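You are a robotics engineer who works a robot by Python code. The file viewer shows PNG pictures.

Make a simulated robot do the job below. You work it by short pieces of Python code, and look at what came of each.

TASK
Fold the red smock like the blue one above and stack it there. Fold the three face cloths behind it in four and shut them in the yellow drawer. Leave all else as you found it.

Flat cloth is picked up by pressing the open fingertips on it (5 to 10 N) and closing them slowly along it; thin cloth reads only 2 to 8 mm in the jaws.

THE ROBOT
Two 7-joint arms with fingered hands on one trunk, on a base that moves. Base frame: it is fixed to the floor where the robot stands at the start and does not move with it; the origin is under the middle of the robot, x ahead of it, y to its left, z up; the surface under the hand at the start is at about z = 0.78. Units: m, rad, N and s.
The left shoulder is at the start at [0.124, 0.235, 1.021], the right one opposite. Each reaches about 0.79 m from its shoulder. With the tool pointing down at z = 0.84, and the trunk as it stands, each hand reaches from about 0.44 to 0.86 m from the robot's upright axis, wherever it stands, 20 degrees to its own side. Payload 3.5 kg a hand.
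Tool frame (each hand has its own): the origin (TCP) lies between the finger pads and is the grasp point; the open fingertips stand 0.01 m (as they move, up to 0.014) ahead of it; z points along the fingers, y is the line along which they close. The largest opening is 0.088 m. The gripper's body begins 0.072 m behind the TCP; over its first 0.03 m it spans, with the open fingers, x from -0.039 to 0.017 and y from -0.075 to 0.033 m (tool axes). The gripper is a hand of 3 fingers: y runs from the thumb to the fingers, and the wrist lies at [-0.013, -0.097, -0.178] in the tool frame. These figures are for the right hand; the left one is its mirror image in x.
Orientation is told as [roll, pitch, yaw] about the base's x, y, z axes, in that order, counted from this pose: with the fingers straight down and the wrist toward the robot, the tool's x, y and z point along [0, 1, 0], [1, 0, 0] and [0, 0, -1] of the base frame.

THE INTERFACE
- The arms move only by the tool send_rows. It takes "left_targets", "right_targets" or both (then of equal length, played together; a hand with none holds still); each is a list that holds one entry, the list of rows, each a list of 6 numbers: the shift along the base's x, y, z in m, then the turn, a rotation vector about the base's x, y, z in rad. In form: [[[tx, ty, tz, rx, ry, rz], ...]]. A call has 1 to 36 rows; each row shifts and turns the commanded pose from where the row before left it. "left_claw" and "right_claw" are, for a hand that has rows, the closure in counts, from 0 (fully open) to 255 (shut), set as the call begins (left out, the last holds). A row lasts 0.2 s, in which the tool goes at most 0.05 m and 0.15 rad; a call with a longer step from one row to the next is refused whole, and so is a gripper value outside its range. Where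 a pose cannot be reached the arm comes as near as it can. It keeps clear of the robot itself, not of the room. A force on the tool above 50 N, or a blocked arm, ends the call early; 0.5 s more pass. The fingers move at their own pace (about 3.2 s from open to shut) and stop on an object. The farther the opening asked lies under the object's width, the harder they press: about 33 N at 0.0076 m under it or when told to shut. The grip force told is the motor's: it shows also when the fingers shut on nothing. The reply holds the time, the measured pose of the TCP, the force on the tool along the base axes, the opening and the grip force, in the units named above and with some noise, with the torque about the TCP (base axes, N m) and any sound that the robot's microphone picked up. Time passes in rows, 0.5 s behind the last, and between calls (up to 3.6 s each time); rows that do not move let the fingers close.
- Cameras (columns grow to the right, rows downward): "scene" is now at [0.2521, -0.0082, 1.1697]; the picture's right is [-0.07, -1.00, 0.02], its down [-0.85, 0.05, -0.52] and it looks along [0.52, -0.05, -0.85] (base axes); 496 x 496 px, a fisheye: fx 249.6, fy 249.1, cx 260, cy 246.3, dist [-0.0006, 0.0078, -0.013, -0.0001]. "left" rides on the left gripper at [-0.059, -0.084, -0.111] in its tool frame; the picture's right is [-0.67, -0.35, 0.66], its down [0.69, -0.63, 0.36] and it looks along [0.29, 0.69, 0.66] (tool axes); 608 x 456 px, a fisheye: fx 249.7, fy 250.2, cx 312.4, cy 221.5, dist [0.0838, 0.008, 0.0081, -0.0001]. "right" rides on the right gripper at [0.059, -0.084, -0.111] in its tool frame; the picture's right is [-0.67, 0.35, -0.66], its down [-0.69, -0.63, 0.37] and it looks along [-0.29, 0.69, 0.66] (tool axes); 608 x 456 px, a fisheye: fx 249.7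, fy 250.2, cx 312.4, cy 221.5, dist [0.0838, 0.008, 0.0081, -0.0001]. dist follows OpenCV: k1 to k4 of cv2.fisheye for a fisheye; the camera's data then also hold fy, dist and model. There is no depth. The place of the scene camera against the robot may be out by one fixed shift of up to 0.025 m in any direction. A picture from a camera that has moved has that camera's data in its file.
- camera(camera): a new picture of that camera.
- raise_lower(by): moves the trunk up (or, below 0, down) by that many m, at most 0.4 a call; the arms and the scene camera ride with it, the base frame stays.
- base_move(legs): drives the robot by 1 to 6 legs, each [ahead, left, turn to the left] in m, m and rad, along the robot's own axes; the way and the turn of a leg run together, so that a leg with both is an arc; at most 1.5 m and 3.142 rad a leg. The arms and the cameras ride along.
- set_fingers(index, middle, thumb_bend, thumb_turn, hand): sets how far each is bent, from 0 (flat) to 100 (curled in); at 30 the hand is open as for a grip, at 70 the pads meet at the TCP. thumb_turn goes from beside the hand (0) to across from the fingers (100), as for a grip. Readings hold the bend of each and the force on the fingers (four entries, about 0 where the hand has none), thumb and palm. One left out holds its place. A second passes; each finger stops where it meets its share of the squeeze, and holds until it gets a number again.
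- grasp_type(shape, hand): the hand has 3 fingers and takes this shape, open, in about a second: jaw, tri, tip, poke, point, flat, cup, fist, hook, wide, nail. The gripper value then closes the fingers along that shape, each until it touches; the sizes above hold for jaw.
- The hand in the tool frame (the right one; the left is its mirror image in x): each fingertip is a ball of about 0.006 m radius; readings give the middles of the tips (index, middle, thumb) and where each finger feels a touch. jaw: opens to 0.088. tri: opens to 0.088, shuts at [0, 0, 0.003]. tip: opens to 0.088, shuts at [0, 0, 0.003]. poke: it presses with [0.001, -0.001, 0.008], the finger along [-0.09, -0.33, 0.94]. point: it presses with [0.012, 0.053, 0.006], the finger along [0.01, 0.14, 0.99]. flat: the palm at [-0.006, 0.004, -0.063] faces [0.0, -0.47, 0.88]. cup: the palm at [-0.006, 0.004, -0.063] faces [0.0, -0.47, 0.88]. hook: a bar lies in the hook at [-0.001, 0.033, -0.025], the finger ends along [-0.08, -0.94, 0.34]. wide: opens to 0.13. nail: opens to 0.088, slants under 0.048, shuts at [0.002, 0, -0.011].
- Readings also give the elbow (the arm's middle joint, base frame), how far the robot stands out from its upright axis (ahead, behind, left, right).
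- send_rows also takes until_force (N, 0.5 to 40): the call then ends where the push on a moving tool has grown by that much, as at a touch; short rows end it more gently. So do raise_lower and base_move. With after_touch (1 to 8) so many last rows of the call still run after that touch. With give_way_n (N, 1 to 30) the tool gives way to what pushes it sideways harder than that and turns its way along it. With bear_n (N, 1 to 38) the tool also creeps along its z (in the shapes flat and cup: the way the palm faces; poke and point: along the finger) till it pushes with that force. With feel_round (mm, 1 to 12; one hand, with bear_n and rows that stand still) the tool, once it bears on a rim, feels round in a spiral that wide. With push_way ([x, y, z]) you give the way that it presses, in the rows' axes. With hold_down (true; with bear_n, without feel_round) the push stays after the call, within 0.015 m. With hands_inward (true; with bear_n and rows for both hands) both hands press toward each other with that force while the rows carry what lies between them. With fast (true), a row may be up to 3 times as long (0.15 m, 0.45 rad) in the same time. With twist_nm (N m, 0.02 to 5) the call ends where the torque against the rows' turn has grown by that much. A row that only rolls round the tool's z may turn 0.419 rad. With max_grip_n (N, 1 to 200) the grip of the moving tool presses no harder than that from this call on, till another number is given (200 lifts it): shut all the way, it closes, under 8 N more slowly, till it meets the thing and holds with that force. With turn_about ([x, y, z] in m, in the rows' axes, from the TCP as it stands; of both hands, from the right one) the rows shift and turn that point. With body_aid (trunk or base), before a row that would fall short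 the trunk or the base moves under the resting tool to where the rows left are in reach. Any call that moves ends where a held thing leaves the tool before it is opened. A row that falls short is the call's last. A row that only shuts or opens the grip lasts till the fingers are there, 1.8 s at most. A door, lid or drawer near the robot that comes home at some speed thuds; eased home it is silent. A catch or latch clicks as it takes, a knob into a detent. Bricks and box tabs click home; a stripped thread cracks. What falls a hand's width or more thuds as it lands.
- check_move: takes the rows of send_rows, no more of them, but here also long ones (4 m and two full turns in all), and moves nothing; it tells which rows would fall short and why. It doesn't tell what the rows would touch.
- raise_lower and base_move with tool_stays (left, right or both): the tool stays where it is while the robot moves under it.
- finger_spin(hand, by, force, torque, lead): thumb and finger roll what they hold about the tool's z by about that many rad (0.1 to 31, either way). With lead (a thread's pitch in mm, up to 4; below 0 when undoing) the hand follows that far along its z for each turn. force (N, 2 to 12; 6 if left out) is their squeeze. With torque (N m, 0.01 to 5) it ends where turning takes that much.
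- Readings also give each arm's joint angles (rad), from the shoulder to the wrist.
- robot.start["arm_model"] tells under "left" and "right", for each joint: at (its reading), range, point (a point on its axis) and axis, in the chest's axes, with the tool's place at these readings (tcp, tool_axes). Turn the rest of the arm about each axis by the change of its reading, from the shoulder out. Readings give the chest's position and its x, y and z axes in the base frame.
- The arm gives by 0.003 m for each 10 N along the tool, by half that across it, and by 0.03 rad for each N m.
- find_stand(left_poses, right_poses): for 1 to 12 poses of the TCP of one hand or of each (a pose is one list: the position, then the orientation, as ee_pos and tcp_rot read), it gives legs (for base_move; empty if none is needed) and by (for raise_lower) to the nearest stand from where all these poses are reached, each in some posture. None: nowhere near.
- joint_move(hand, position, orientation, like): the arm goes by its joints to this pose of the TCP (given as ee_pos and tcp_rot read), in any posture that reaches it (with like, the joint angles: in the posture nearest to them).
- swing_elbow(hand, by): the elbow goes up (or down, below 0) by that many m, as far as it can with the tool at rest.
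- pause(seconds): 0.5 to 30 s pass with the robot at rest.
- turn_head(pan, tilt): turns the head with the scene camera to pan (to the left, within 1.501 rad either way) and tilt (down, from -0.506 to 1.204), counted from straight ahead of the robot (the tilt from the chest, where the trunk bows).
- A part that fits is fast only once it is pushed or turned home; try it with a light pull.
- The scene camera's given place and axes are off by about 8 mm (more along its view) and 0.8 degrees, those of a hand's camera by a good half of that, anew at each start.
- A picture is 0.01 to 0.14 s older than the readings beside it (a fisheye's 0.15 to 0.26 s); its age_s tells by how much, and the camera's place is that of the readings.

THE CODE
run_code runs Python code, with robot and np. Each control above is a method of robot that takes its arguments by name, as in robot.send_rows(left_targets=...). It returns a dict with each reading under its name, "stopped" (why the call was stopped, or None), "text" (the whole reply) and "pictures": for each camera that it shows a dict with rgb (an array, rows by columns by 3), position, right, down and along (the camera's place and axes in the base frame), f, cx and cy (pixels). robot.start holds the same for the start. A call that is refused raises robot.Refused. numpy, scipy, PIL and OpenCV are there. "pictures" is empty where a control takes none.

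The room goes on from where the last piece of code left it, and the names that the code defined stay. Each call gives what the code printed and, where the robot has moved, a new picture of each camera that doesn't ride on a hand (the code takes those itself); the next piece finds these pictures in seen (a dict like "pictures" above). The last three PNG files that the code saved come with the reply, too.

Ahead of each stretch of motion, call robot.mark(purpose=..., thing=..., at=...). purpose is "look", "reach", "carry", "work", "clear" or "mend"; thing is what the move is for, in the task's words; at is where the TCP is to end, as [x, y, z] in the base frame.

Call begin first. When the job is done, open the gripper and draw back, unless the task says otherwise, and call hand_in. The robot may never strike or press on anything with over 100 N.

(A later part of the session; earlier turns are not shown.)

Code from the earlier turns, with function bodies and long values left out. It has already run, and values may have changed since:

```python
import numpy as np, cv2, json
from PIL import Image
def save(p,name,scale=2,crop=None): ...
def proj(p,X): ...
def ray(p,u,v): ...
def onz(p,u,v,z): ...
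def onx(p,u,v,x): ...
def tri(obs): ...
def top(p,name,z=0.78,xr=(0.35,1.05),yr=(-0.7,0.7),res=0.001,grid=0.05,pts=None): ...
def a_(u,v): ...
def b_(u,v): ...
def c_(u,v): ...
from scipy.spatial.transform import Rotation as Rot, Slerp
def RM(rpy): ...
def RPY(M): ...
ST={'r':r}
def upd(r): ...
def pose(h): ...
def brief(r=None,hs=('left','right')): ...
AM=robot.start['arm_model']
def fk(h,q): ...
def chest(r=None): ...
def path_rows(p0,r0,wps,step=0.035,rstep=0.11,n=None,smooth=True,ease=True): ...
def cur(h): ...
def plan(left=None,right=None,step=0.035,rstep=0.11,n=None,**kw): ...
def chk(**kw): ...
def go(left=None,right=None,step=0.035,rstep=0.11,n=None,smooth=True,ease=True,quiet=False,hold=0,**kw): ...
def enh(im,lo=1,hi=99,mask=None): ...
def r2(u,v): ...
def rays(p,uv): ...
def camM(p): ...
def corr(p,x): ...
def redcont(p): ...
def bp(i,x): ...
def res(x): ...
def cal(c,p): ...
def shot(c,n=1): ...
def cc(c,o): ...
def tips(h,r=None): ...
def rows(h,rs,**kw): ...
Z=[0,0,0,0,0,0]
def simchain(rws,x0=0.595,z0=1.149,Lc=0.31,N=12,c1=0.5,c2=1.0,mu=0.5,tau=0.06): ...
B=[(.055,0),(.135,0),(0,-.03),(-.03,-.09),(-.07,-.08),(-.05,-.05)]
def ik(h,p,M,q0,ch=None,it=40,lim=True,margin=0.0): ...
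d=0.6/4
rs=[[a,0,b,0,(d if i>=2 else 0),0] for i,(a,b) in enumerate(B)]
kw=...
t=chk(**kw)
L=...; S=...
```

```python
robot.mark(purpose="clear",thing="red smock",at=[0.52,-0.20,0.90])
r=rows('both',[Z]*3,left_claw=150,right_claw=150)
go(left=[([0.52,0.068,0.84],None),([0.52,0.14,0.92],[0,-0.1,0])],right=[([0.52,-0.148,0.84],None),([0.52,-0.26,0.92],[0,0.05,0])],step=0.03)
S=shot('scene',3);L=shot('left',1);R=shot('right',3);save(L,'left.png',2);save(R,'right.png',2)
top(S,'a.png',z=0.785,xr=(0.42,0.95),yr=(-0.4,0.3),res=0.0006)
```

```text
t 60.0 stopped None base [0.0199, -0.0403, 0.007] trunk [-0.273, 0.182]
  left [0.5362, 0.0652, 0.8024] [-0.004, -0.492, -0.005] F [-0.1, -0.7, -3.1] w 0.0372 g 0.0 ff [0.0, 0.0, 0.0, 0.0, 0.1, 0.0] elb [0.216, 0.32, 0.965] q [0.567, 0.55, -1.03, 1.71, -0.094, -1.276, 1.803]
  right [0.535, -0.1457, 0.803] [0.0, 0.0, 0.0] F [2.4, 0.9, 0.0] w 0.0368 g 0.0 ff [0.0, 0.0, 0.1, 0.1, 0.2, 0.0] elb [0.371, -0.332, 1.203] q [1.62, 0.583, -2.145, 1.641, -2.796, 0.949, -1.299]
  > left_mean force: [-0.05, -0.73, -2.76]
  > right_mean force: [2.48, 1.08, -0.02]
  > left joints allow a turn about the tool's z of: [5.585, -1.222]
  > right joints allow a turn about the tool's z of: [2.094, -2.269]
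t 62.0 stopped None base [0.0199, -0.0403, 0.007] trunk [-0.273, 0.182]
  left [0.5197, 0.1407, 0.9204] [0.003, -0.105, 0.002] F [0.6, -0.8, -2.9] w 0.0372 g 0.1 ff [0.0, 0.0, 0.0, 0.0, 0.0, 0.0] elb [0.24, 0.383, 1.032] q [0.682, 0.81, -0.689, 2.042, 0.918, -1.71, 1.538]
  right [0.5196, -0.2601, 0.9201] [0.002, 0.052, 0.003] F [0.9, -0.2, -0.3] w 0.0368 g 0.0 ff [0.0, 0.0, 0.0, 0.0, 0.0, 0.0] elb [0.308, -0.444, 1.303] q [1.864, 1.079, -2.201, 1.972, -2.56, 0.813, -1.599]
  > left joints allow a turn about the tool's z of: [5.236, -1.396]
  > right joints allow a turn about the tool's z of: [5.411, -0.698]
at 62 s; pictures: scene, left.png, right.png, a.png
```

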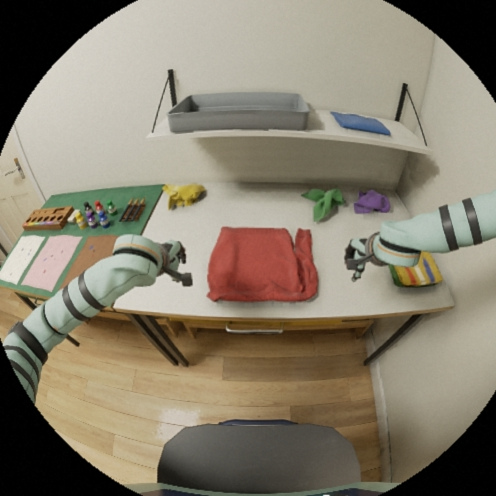

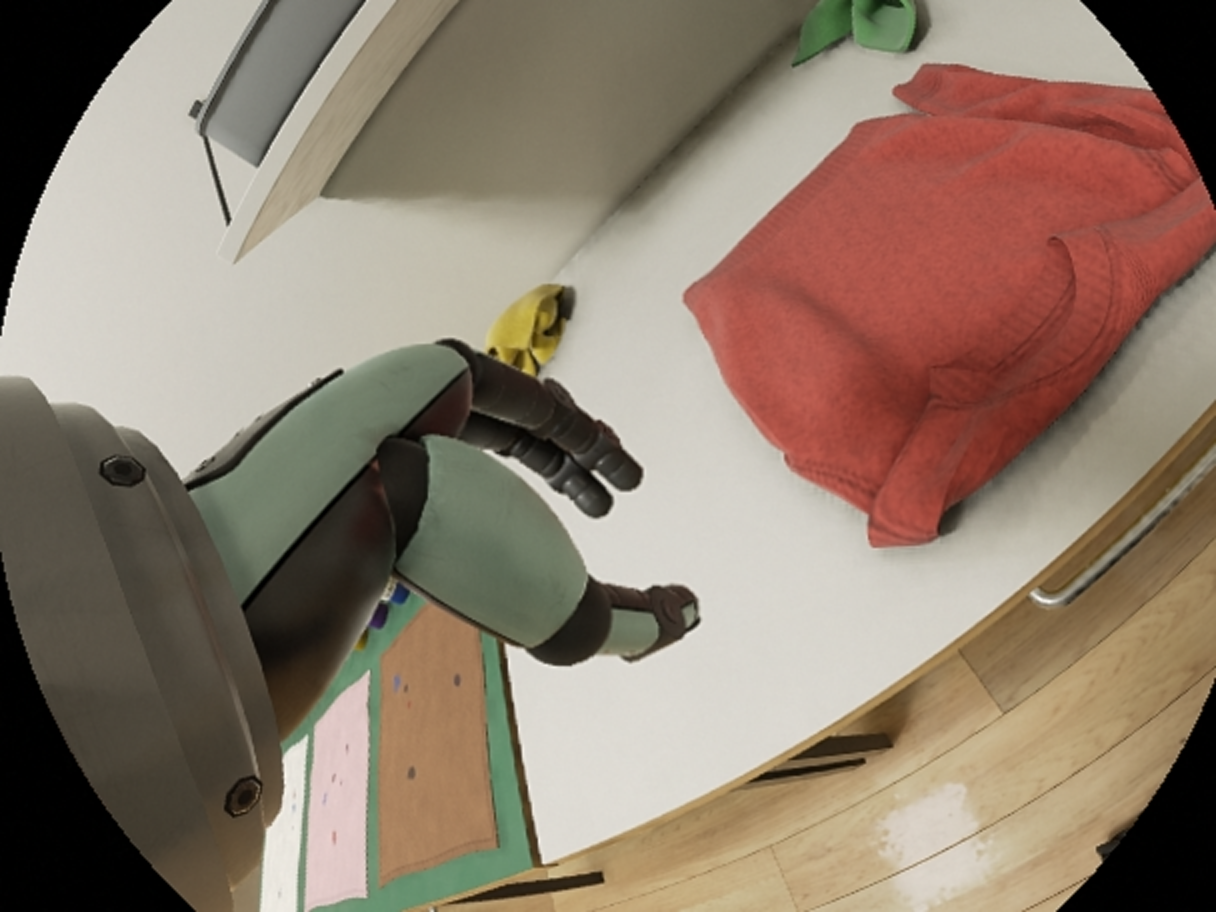

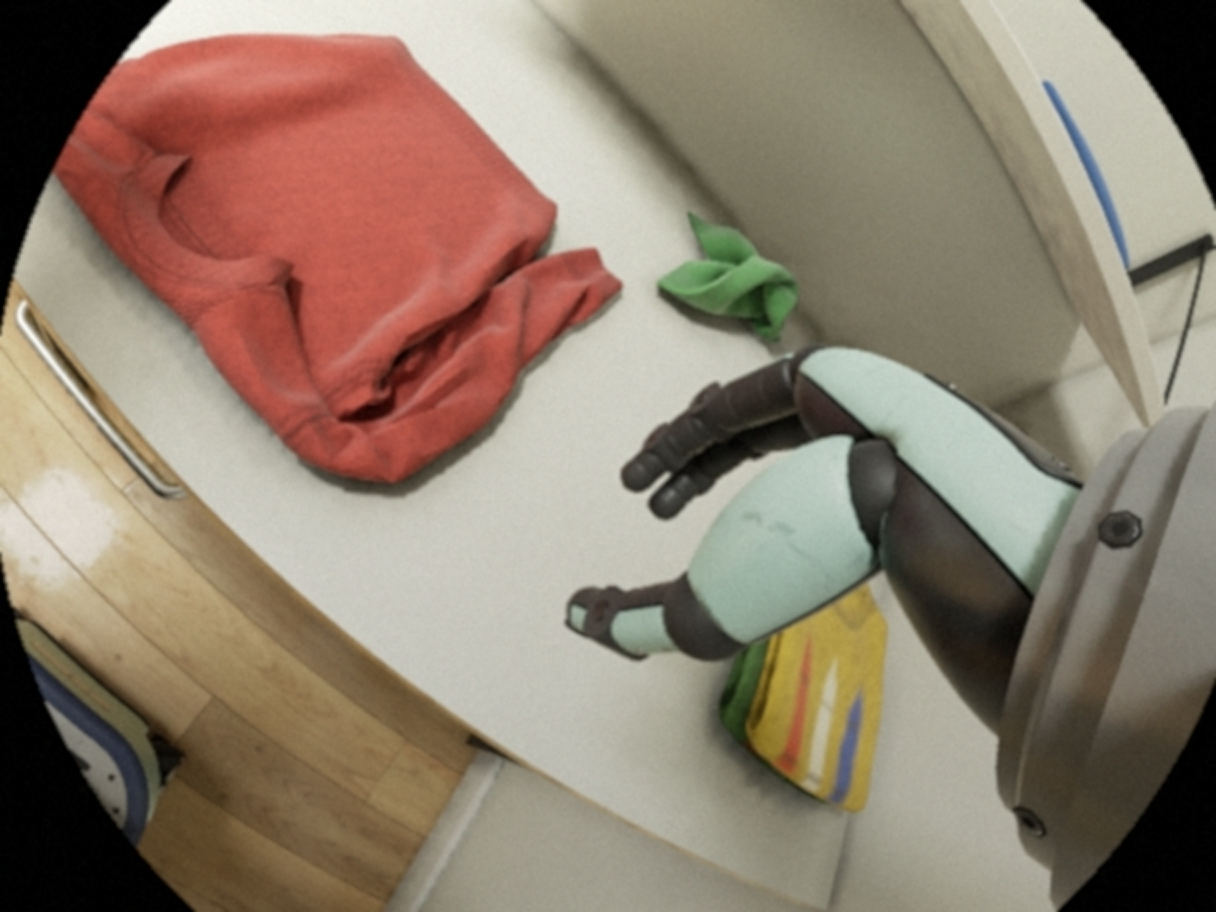

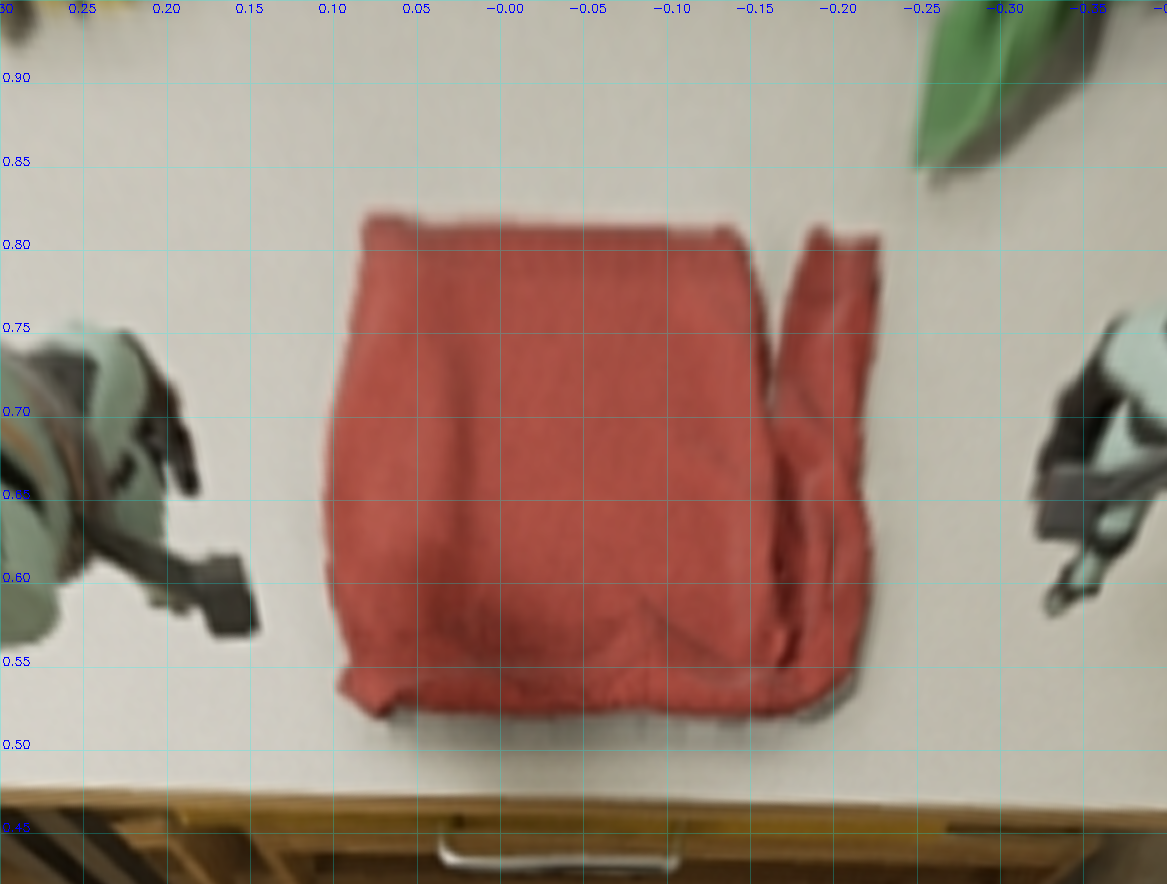

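```python
q=np.array(ST['r']['left_joint angles'])
print(fk('left',q)[0],fk('right',q)[0]);print(fk('left',q)[1].round(2),fk('right',q)[1].round(2))
def chs(bx,by,level,head=0.0):
    # level: trunk travel down (positive), from readings
    T=[0.111,0.122,0.273,0.451];X=[0.0703,0.0592,-0.0057,-0.0226];Zc=[1.022,1.035,1.197,1.377];Bw=[0.3135,0.29,0.09,0.003]
    Rz=Rot.from_euler('z',head).as_matrix()
    return np.array([bx,by,0])+Rz@np.array([np.interp(level,T,X),0,np.interp(level,T,Zc)]),Rz@Rot.from_euler('y',np.interp(level,T,Bw)).as_matrix()
qA=np.array([1.3,0.9,-0.95,1.8,1.3,-1.6,1.6])
for lev in(0.12,0.2):
  ch=chs(0.12,-0.04,lev)
  for yaw in(0.3,0,-0.8,-1.57):
    print('lev',lev,'yaw',yaw)
    for x in(0.9,0.85,0.8,0.7,0.6,0.55,0.5):
        s=''
        for y in(0.35,0.25,0.15,0.05,-0.05,-0.15,-0.25):
            q,e,pts=ik('left',[x,y,0.79],RM([0,0,yaw]),qA,ch,it=30,margin=0.05);s+=' ok' if e<1e-3 and q[3]>0.45 else ' --'
        print('  ',x,s)
```

```text
[ 0.52284024  0.17951418 -0.22730086] [ 0.52291528 -0.17917777 -0.22704826]
[[-0.    0.98  0.2 ]
 [ 1.    0.    0.  ]
 [-0.    0.2  -0.98]] [[ 0.    0.98  0.2 ]
 [ 1.   -0.   -0.  ]
 [-0.    0.2  -0.98]]
lev 0.12 yaw 0.3
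   0.9  ok ok ok -- -- -- --
   0.85  ok ok ok ok ok -- --
   0.8  ok ok ok ok ok -- --
   0.7  ok ok ok ok ok ok --
   0.6  ok ok ok ok ok ok ok
   0.55  ok -- -- -- -- -- ok
   0.5  ok -- -- -- -- -- --
lev 0.12 yaw 0
   0.9  -- ok ok ok -- -- --
   0.85  ok ok ok ok ok -- --
   0.8  ok ok ok ok ok ok --
   0.7  ok ok ok ok ok ok ok
   0.6  ok ok ok ok ok ok ok
   0.55  ok -- -- ok ok ok ok
   0.5  ok -- -- -- ok -- ok
lev 0.12 yaw -0.8
   0.9  -- -- -- -- -- -- --
   0.85  -- ok ok ok ok -- --
   0.8  ok ok ok ok ok ok --
   0.7  ok ok ok ok ok ok ok
   0.6  ok ok ok ok ok ok ok
   0.55  ok ok ok ok ok ok ok
   0.5  ok ok -- -- ok ok ok
lev 0.12 yaw -1.57
   0.9  -- -- -- -- -- -- --
   0.85  -- -- -- -- -- -- --
   0.8  -- -- ok ok -- -- --
   0.7  ok ok ok ok ok ok --
   0.6  ok ok ok ok ok ok ok
   0.55  ok ok ok ok ok ok ok
   0.5  ok ok ok ok ok ok ok
lev 0.2 yaw 0.3
   0.9  -- -- -- -- -- -- --
   0.85  -- ok ok -- -- -- --
   0.8  ok ok ok ok -- -- --
   0.7  ok ok ok ok ok ok --
   0.6  ok ok ok ok ok ok ok
   0.55  ok ok ok ok ok ok ok
   0.5  ok ok ok ok ok ok ok
lev 0.2 yaw 0
   0.9  -- -- -- -- -- -- --
   0.85  -- ok ok -- -- -- --
   0.8  ok ok ok ok ok -- --
   0.7  ok ok ok ok ok ok --
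   0.6  ok ok ok ok ok ok ok
   0.55  ok ok ok ok ok ok ok
   0.5  ok ok ok ok ok ok ok
lev 0.2 yaw -0.8
   0.9  -- -- -- -- -- -- --
   0.85  -- -- -- -- -- -- --
   0.8  -- ok ok ok -- -- --
   0.7  ok ok ok ok ok ok --
   0.6  ok ok ok ok ok ok ok
   0.55  ok ok ok ok ok ok ok
   0.5  ok ok ok ok ok ok ok
lev 0.2 yaw -1.57
   0.9  -- -- -- -- -- -- --
   0.85  -- -- -- -- -- -- --
   0.8  -- -- -- -- -- -- --
   0.7  -- ok ok ok ok -- --
   0.6  ok ok ok ok ok ok ok
   0.55  ok ok ok ok ok ok ok
   0.5  ok ok ok ok ok ok ok
at 62 s; pictures: none, as the robot has not moved
```

```python
L=shot('left',4);R=shot('right',12)
save(L,'left.png',5,(330,110,570,290))
top(L,'a.png',z=0.795,xr=(0.48,0.88),yr=(-0.28,0.17),res=0.0004)
top(R,'b.png',z=0.79,xr=(0.48,0.88),yr=(-0.28,0.17),res=0.0004)
```

```text
at 62 s; pictures: left.png, a.png, b.png
```

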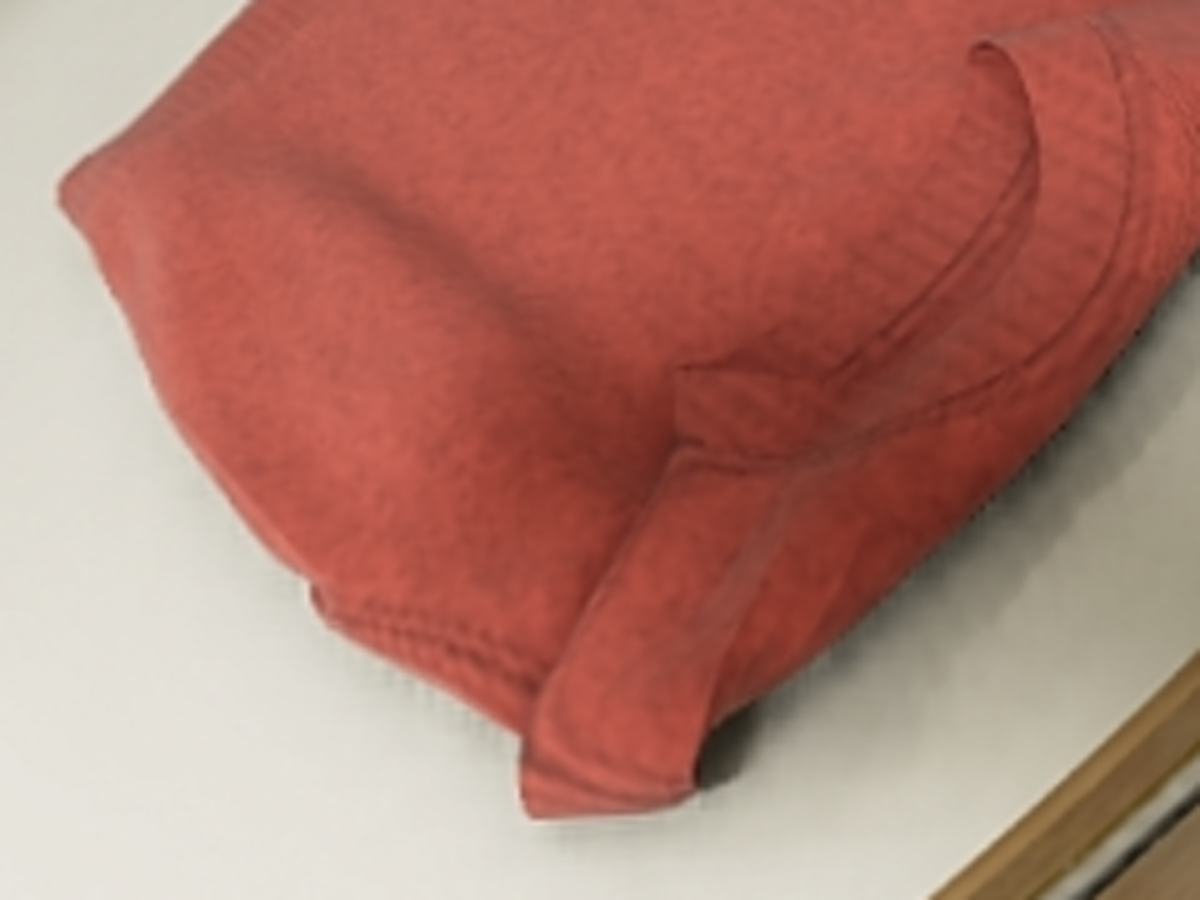

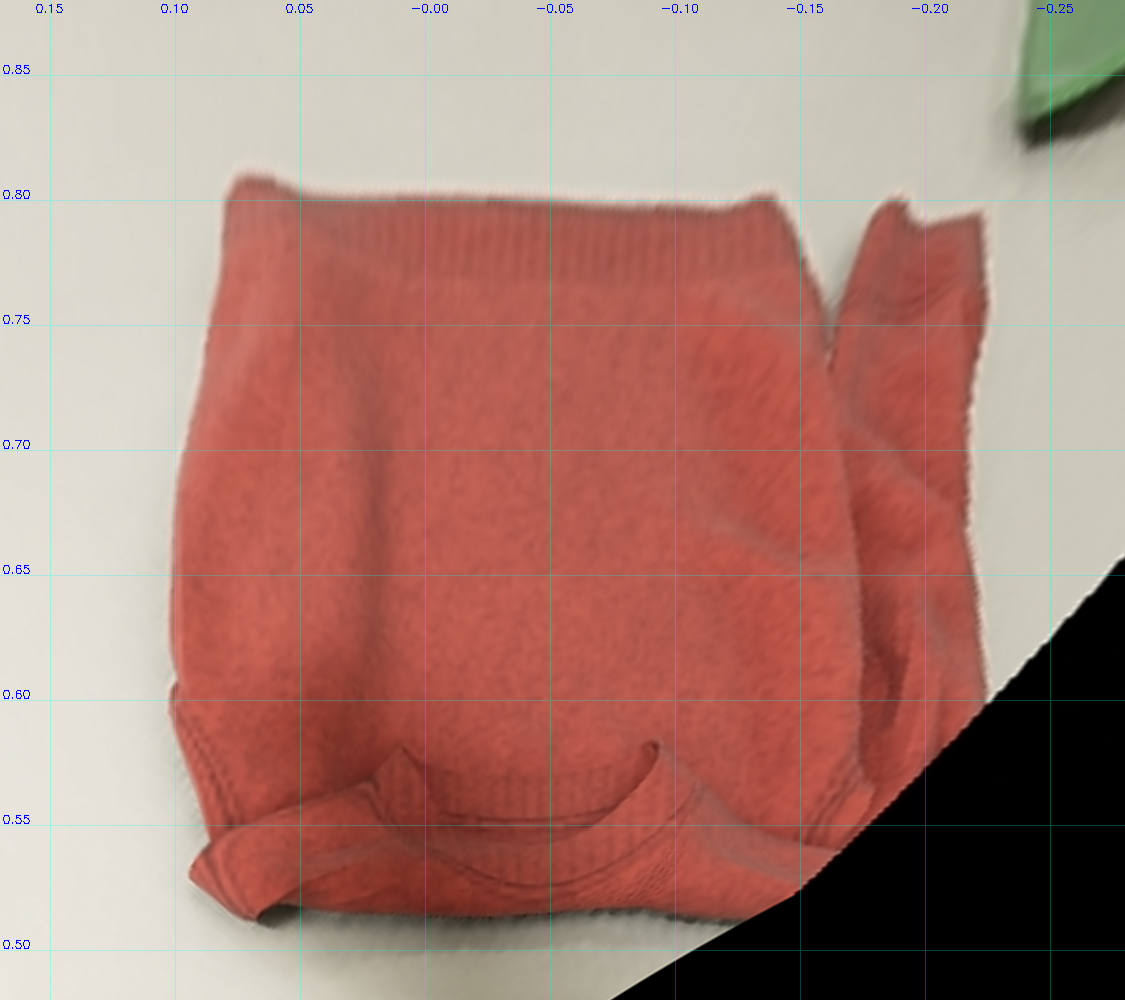

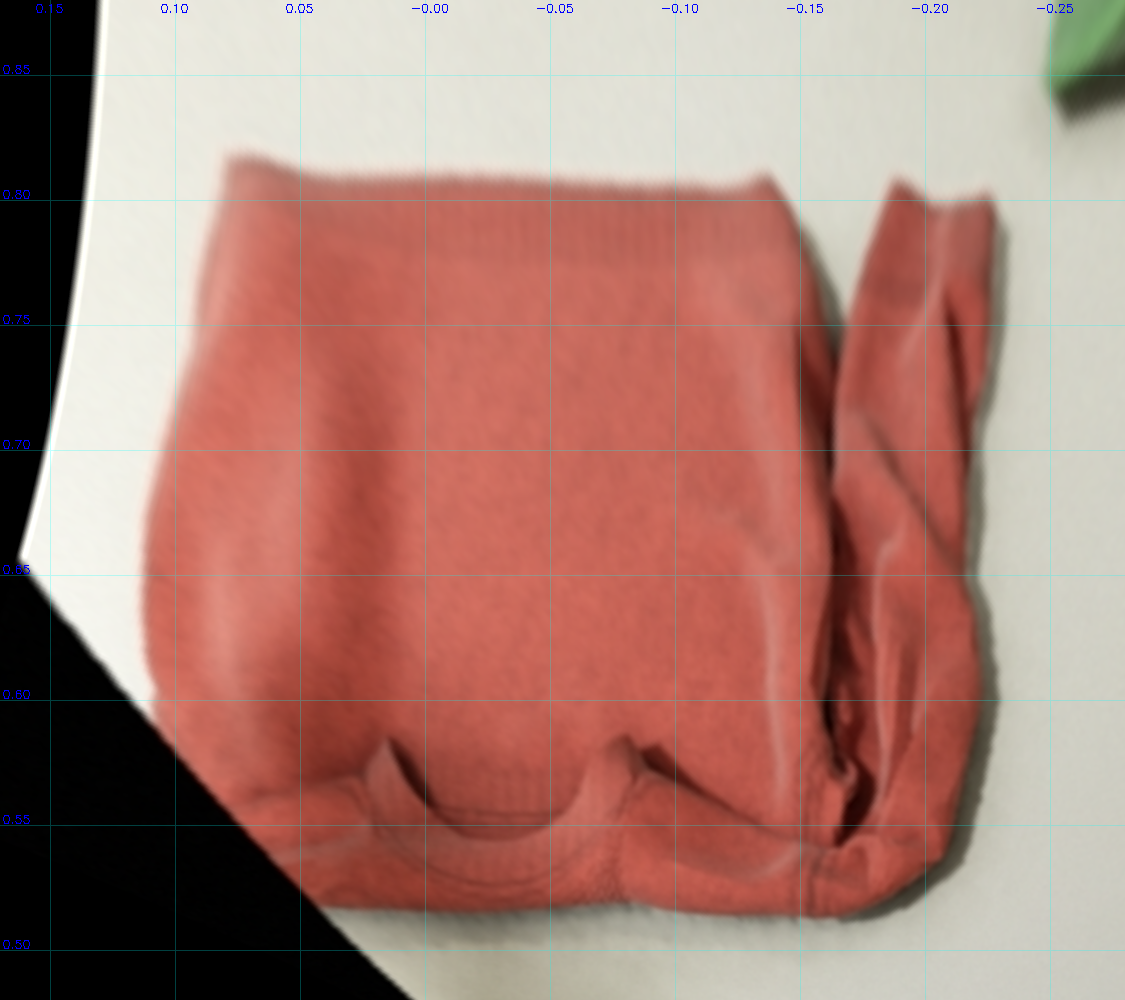

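```python
def T2(*o):
    X,e=tri([(p,(u+.5)/s-.5,(v+.5)/s-.5) for p,u,v,s in o]);return X.round(4),np.round(e,4)
print('ltip',T2((L,932,368,2),(R,190,157,2)))
print('rtip',T2((L,1052,238,2),(R,290,264,2)))
print('lneck',T2((L,931,398,2),(R,155,156,2)))
print('rneck',T2((L,1098,226,2),(R,283,284,2)))
print('hemL',T2((L,685,297,2),(R,398,40,2)))
print('hemR',T2((L,853,127,2),(R,556,205,2)))
print('cuffR1',T2((L,893,92,2),(R,597,250,2)))
print('cuffR2',T2((L,925,65,2),(R,622,286,2)))
def sweep(views,xr,yr,zs=np.arange(0.78,0.83,0.001),res=0.001,win=15,name=None):
    cost=[]
    for z in zs:
        ims=[top(p,None,z=z,xr=xr,yr=yr,res=res,grid=0).astype(np.float32).mean(2) for p in views]
        ims=[cv2.GaussianBlur(i,(0,0),1.0)-cv2.GaussianBlur(i,(0,0),4) for i in ims]
        b=lambda a:cv2.GaussianBlur(a,(0,0),win/3)
        c=0;n=0
        for i in range(len(ims)):
            for j in range(i):
                c=c+b(ims[i]*ims[j])/np.sqrt(b(ims[i]**2)*b(ims[j]**2)+1e-3);n+=1
        cost.append(c/n)
    cost=np.array(cost);return zs[cost.argmax(0)],cost.max(0)
H,Q=sweep([L,R],(0.48,0.88),(-0.28,0.17),win=21)
im=cv2.applyColorMap(np.clip((H-0.78)/0.04*255,0,255).astype(np.uint8),cv2.COLORMAP_JET)[...,::-1].copy();im[Q<0.5]=0
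Image.fromarray(cv2.resize(im,None,fx=2.5,fy=2.5,interpolation=cv2.INTER_NEAREST)).save('a.png')
for x in(0.53,0.545,0.56,0.58,0.6,0.7,0.79):
    print(x,[ (round(float(H[int((0.88-x)*1000),int((0.17-y)*1000)]),3) if Q[int((0.88-x)*1000),int((0.17-y)*1000)]>0.45 else None) for y in(0.06,0.04,0.0,-0.04,-0.08,-0.115,-0.14)])
```

```text
ltip (array([0.5808, 0.0095, 0.7952]), array([0.0006, 0.0006]))
rtip (array([ 0.5773, -0.0861,  0.8027]), array([0.0001, 0.0001]))
lneck (array([0.5676, 0.0221, 0.7933]), array([0.001, 0.001]))
rneck (array([ 0.5592, -0.0983,  0.8109]), array([0.0023, 0.0023]))
hemL (array([0.8177, 0.076 , 0.7867]), array([0.0012, 0.0012]))
hemR (array([ 0.8088, -0.1378,  0.7899]), array([0.0001, 0.0001]))
cuffR1 (array([ 0.8085, -0.1902,  0.7881]), array([0.001, 0.001]))
cuffR2 (array([ 0.7991, -0.2274,  0.7895]), array([0., 0.]))
0.53 [None, None, 0.78, 0.805, 0.78, 0.78, 0.804]
0.545 [None, None, None, 0.803, 0.809, None, 0.798]
0.56 [None, 0.801, 0.798, 0.792, None, 0.802, 0.796]
0.58 [0.801, 0.802, 0.796, 0.791, 0.802, None, None]
0.6 [0.802, 0.803, 0.79, 0.79, None, 0.79, 0.818]
0.7 [0.802, 0.801, 0.789, 0.789, 0.789, 0.79, None]
0.79 [0.794, 0.794, 0.797, 0.795, 0.794, 0.793, 0.794]
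at 62 s; pictures: a.png
```

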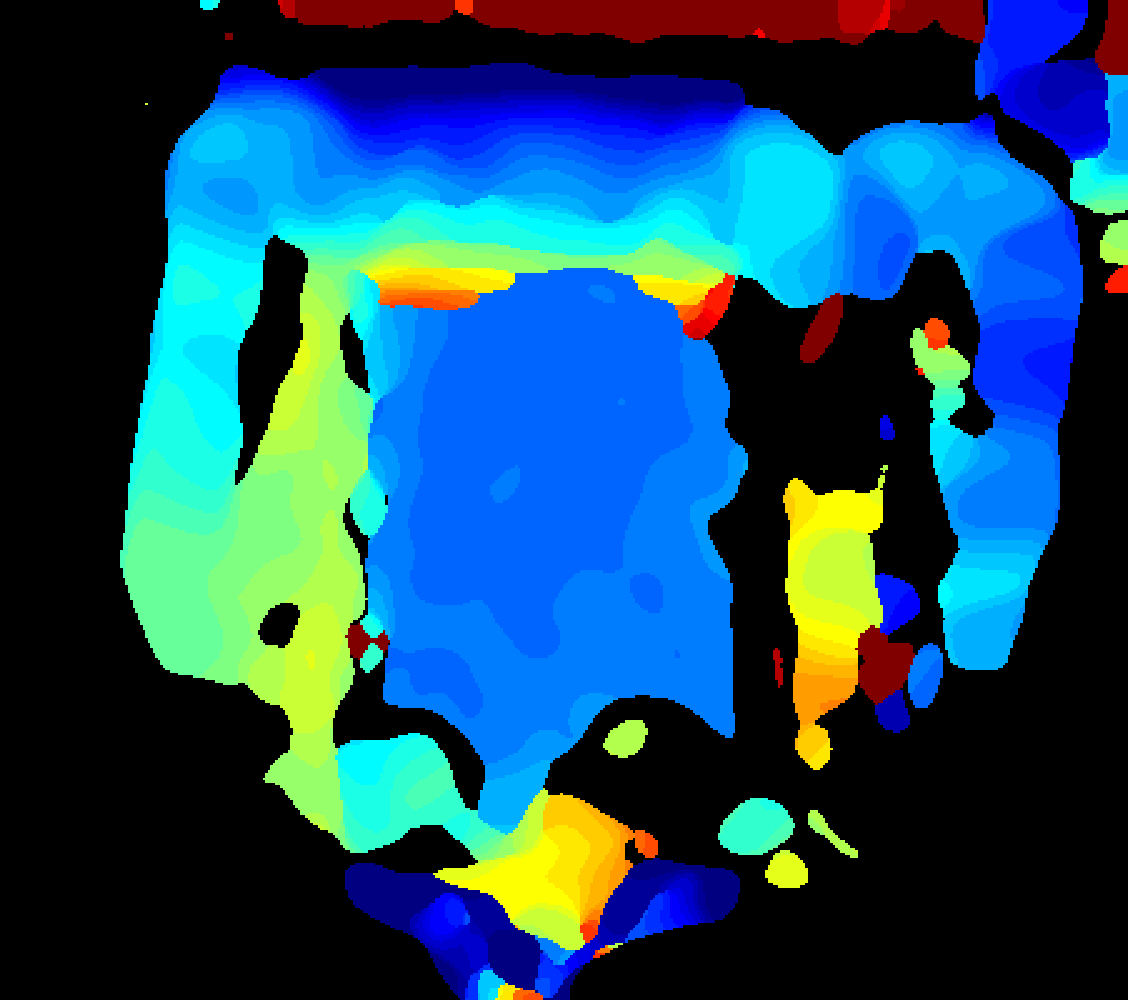

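```python
q0=np.array(ST['r']['right_joint angles']);c,C=chest()
qT,e,pts=ik('right',[0.55,-0.12,0.90],RM([0,0,0.45]),np.array([1.0,0.8,-0.9,1.9,1.3,-1.5,1.2]),margin=0.1);print(qT.round(2),e,pts[3])
for f in np.linspace(0,1,11):
    t,M,pts,_=fk('right',q0+(qT-q0)*f);print(round(f,1),(c+C@t).round(2),'wrist',(c+C@pts[5]).round(2),'elb',(c+C@pts[3]).round(2))
```

```text
[ 0.96  0.68 -0.92  1.7   1.1  -1.35  1.04] 7.683109467871427e-05 [ 0.30330388 -0.40836777  1.0625771 ]
0.0 [ 0.52 -0.26  0.92] wrist [ 0.43 -0.27  1.11] elb [ 0.31 -0.44  1.3 ]
0.1 [ 0.49 -0.17  0.92] wrist [ 0.43 -0.25  1.1 ] elb [ 0.32 -0.44  1.28]
0.2 [ 0.47 -0.1   0.94] wrist [ 0.44 -0.23  1.09] elb [ 0.33 -0.43  1.26]
0.3 [ 0.48 -0.04  0.99] wrist [ 0.44 -0.21  1.09] elb [ 0.33 -0.43  1.24]
0.4 [ 0.52 -0.01  1.03] wrist [ 0.44 -0.19  1.09] elb [ 0.33 -0.43  1.21]
0.5 [ 0.56 -0.01  1.06] wrist [ 0.44 -0.18  1.08] elb [ 0.34 -0.42  1.19]
0.6 [ 0.6  -0.04  1.06] wrist [ 0.45 -0.17  1.08] elb [ 0.33 -0.42  1.16]
0.7 [ 0.63 -0.07  1.04] wrist [ 0.45 -0.16  1.08] elb [ 0.33 -0.42  1.14]
0.8 [ 0.62 -0.1   0.99] wrist [ 0.46 -0.16  1.08] elb [ 0.32 -0.41  1.11]
0.9 [ 0.6  -0.12  0.94] wrist [ 0.46 -0.16  1.08] elb [ 0.31 -0.41  1.09]
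1.0 [ 0.55 -0.12  0.9 ] wrist [ 0.47 -0.17  1.08] elb [ 0.3  -0.41  1.06]
at 62 s; pictures: none, as the robot has not moved
```

```python
robot.mark(purpose="reach",thing="red smock's flopped collar",at=[0.556,-0.100,0.80])
r=upd(robot.joint_move(hand='right',position=[0.55,-0.12,0.90],orientation=[0,0,0.45],like=list(map(float,qT))));brief(r,['right'])
go(left=[([0.554,0.04,0.85],[0,0,-0.45]),([0.554,0.033,0.799],None)],right=[([0.556,-0.104,0.85],[0,0,0.4]),([0.557,-0.100,0.799],None)],step=0.025,left_claw=135,right_claw=135)
L=shot('left',1);R=shot('right',3);save(L,'left.png',2);save(R,'right.png',2)
```

```text
t 65.7 stopped None base [0.0199, -0.0403, 0.007] trunk [-0.273, 0.182]
  right [0.5494, -0.1199, 0.9005] [0.005, 0.0, 0.454] F [2.6, 0.2, -1.2] w 0.0368 g 0.1 ff [0.1, 0.1, 0.0, 0.1, 0.0, 0.1] elb [0.3019, -0.411, 1.062] q [0.951, 0.688, -0.911, 1.724, 1.098, -1.361, 1.051]
t 68.0 stopped None base [0.0199, -0.0403, 0.007] trunk [-0.273, 0.182]
  left [0.5546, 0.0322, 0.7988] [0.002, 0.002, -0.455] F [-0.2, -0.1, -2.4] w 0.041 g 0.1 ff [0.0, 0.0, 0.0, 0.1, 0.1, 0.0] elb [0.279, 0.298, 1.007] q [0.805, 0.52, -0.916, 1.478, 0.85, -1.14, 0.878]
  right [0.5571, -0.1003, 0.7987] [-0.005, 0.004, 0.396] F [0.1, 1.1, 0.6] w 0.0406 g 0.1 ff [0.0, 0.0, 0.1, 0.0, 0.1, 0.1] elb [0.29, -0.37, 1.016] q [0.859, 0.511, -0.991, 1.461, 0.822, -1.152, 1.023]
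  > left joints allow a turn about the tool's z of: [1.571, -2.094]
  > right joints allow a turn about the tool's z of: [1.92, -1.571]
at 68 s; pictures: scene, left.png, right.png
```

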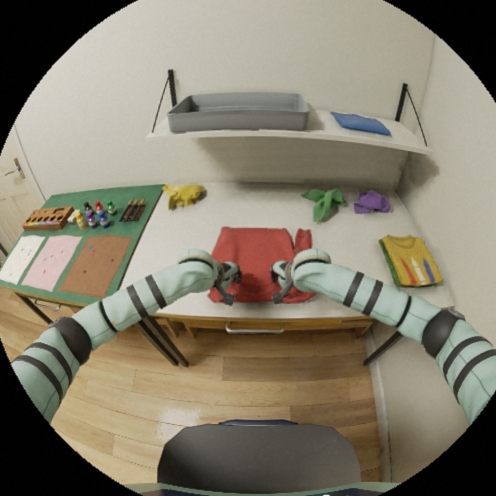

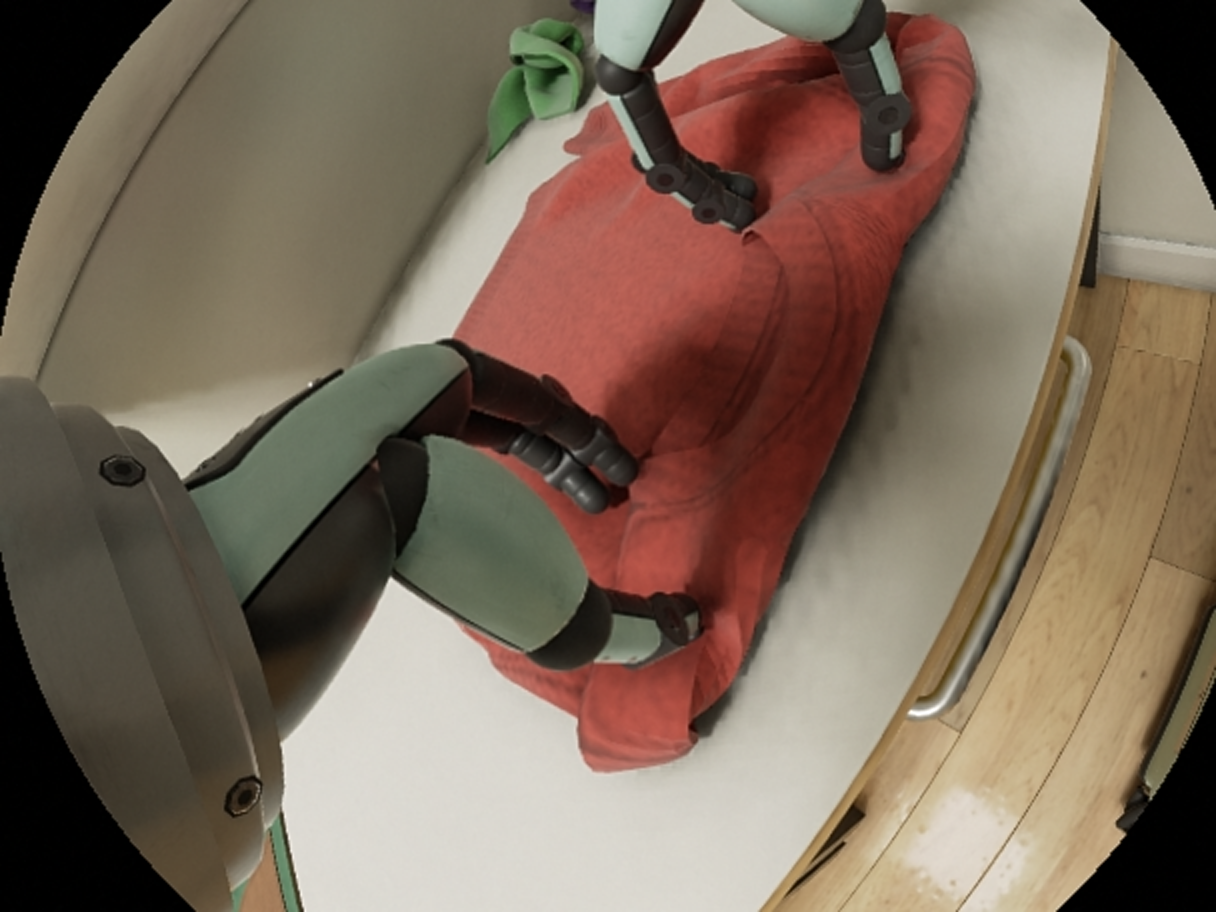

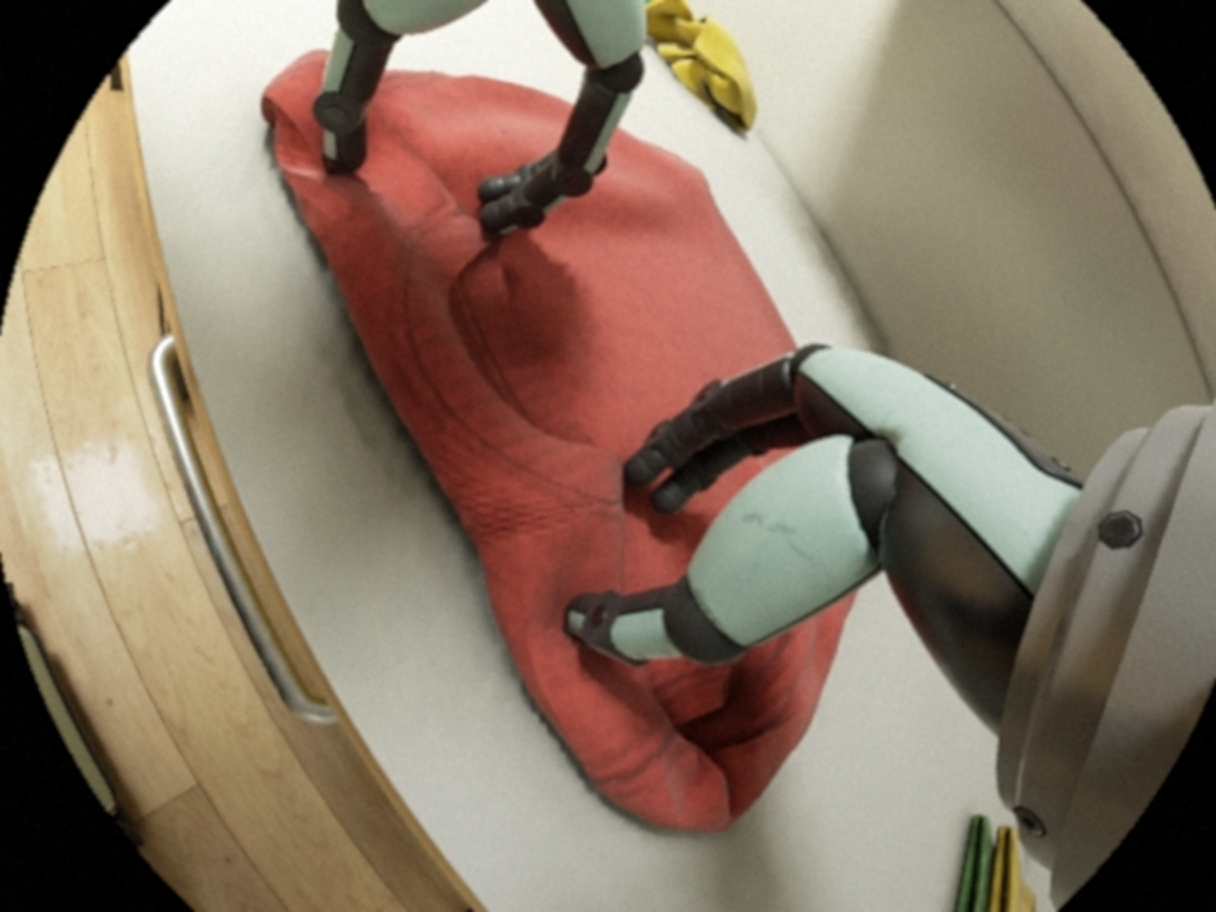

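```python
r=rows('both',[[0,0,-0.003,0,0,0]]+[[-0.001,0,0,0,0,0]]*6+[Z]*2,left_claw=255,right_claw=255)
L=shot('left',1);R=shot('right',3);save(L,'left.png',2);save(R,'right.png',2)
```

```text
t 70.2 stopped None base [0.0199, -0.0403, 0.007] trunk [-0.273, 0.182]
  left [0.5481, 0.0319, 0.7958] [0.002, 0.002, -0.454] F [0.7, 0.6, 0.2] w 0.0 g 22.1 ff [0.0, 0.0, 0.1, 0.1, 0.0, 0.0] elb [0.275, 0.3, 1.004] q [0.789, 0.522, -0.918, 1.499, 0.834, -1.145, 0.894]
  right [0.5517, -0.0999, 0.7958] [-0.003, 0.004, 0.396] F [1.3, 0.3, -0.1] w 0.0 g 32.9 ff [0.1, 0.1, 0.0, 0.0, 0.0, 0.1] elb [0.287, -0.371, 1.013] q [0.845, 0.513, -0.993, 1.477, 0.808, -1.157, 1.033]
  > left_mean force: [0.85, 0.54, -0.21]
  > right_mean force: [1.37, 0.09, -0.19]
  > left joints allow a turn about the tool's z of: [1.571, -2.094]
  > right joints allow a turn about the tool's z of: [1.92, -1.571]
at 71 s; pictures: scene, left.png, right.png
```

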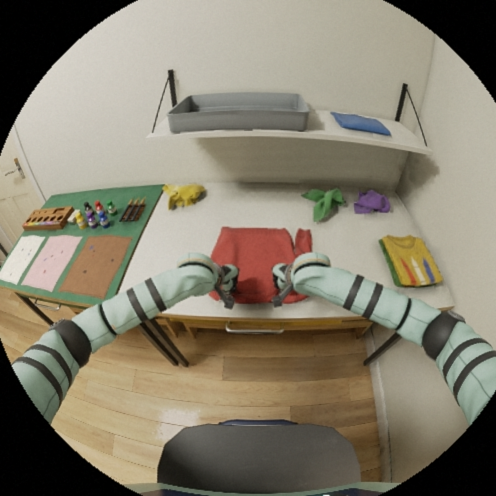

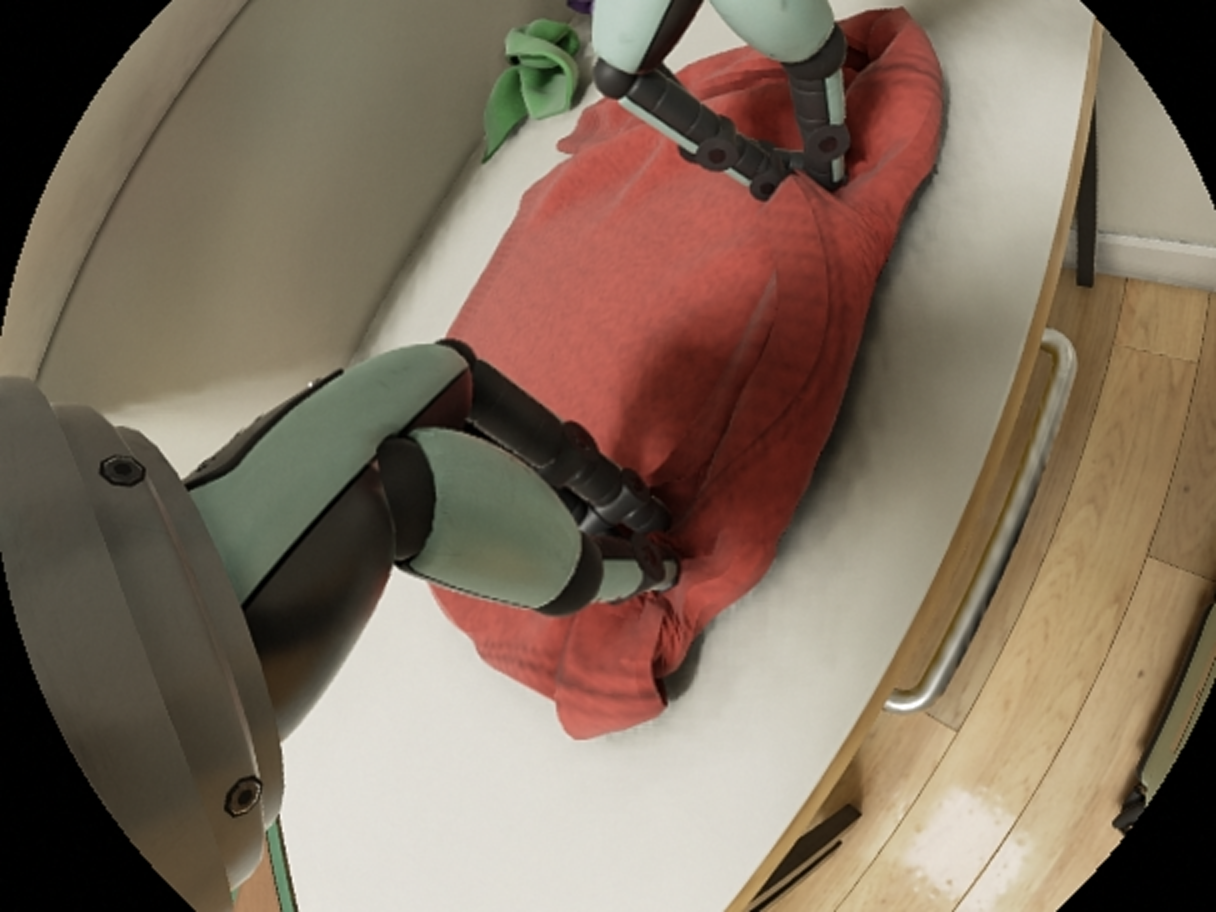

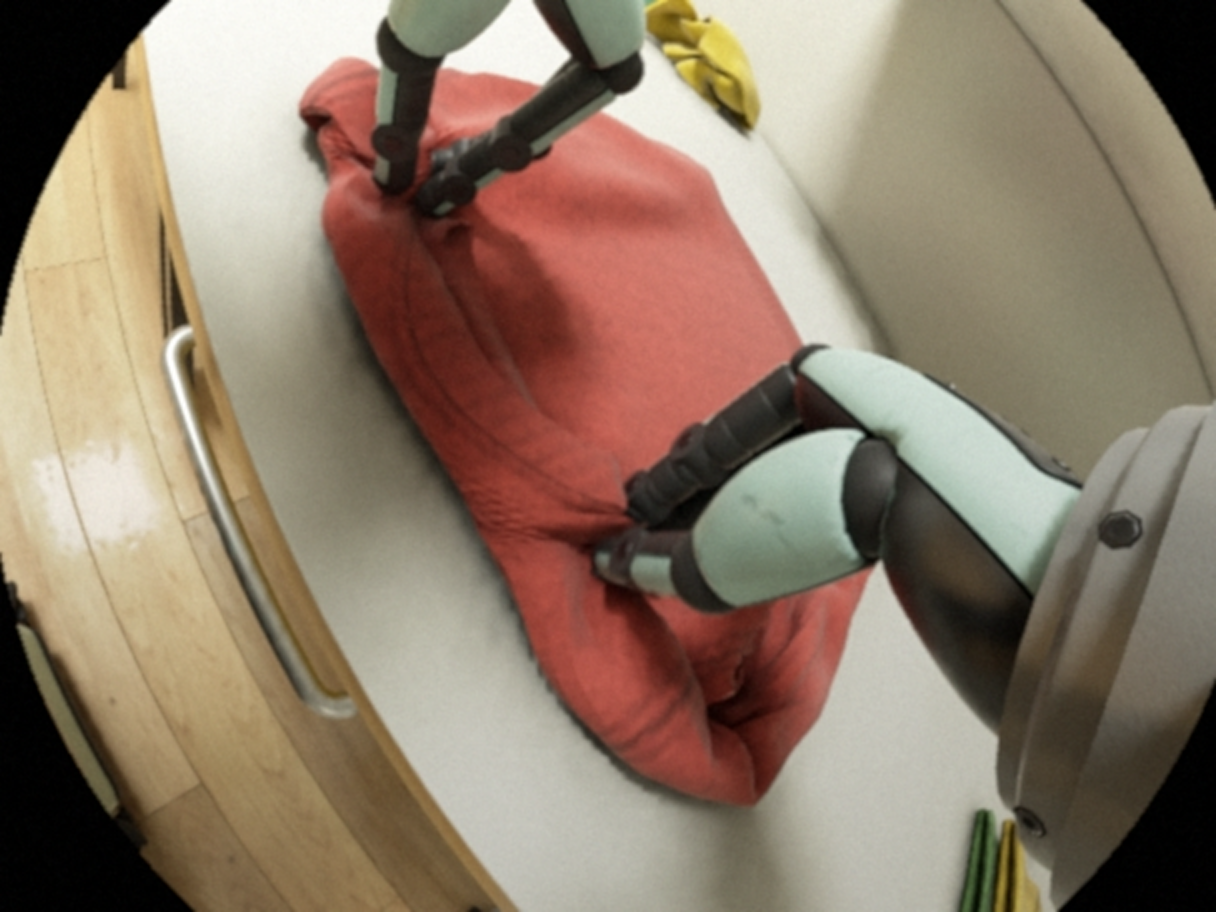

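```python
robot.mark(purpose="work",thing="red smock: turn the collar out flat",at=[0.47,-0.100,0.805])
go(left=[([0.538,0.031,0.822],None),([0.51,0.030,0.84],[0,-0.3,-0.4])],right=[([0.54,-0.10,0.822],None),([0.51,-0.10,0.84],[0,-0.3,0.4])],step=0.015)
L=shot('left',1);R=shot('right',3);save(L,'left.png',2);save(R,'right.png',2)
```

```text
t 72.3 stopped None base [0.0199, -0.0403, 0.007] trunk [-0.273, 0.182]
  left [0.5101, 0.0304, 0.8399] [-0.002, -0.298, -0.396] F [0.5, 0.5, -3.3] w 0.0 g 33.1 ff [0.0, 0.0, 0.0, 0.0, 0.0, 0.0] elb [0.218, 0.336, 0.974] q [0.564, 0.6, -0.855, 1.874, 0.405, -1.108, 1.129]
  right [0.5098, -0.1007, 0.8397] [-0.002, -0.3, 0.401] F [1.9, -0.4, -0.8] w 0.0 g 32.7 ff [0.1, 0.0, 0.1, 0.0, 0.0, 0.0] elb [0.234, -0.417, 0.988] q [0.637, 0.63, -0.949, 1.869, 0.389, -1.114, 1.239]
  > left joints allow a turn about the tool's z of: [0.873, -1.222]
  > right joints allow a turn about the tool's z of: [1.222, -4.014]
at 73 s; pictures: scene, left.png, right.png
```

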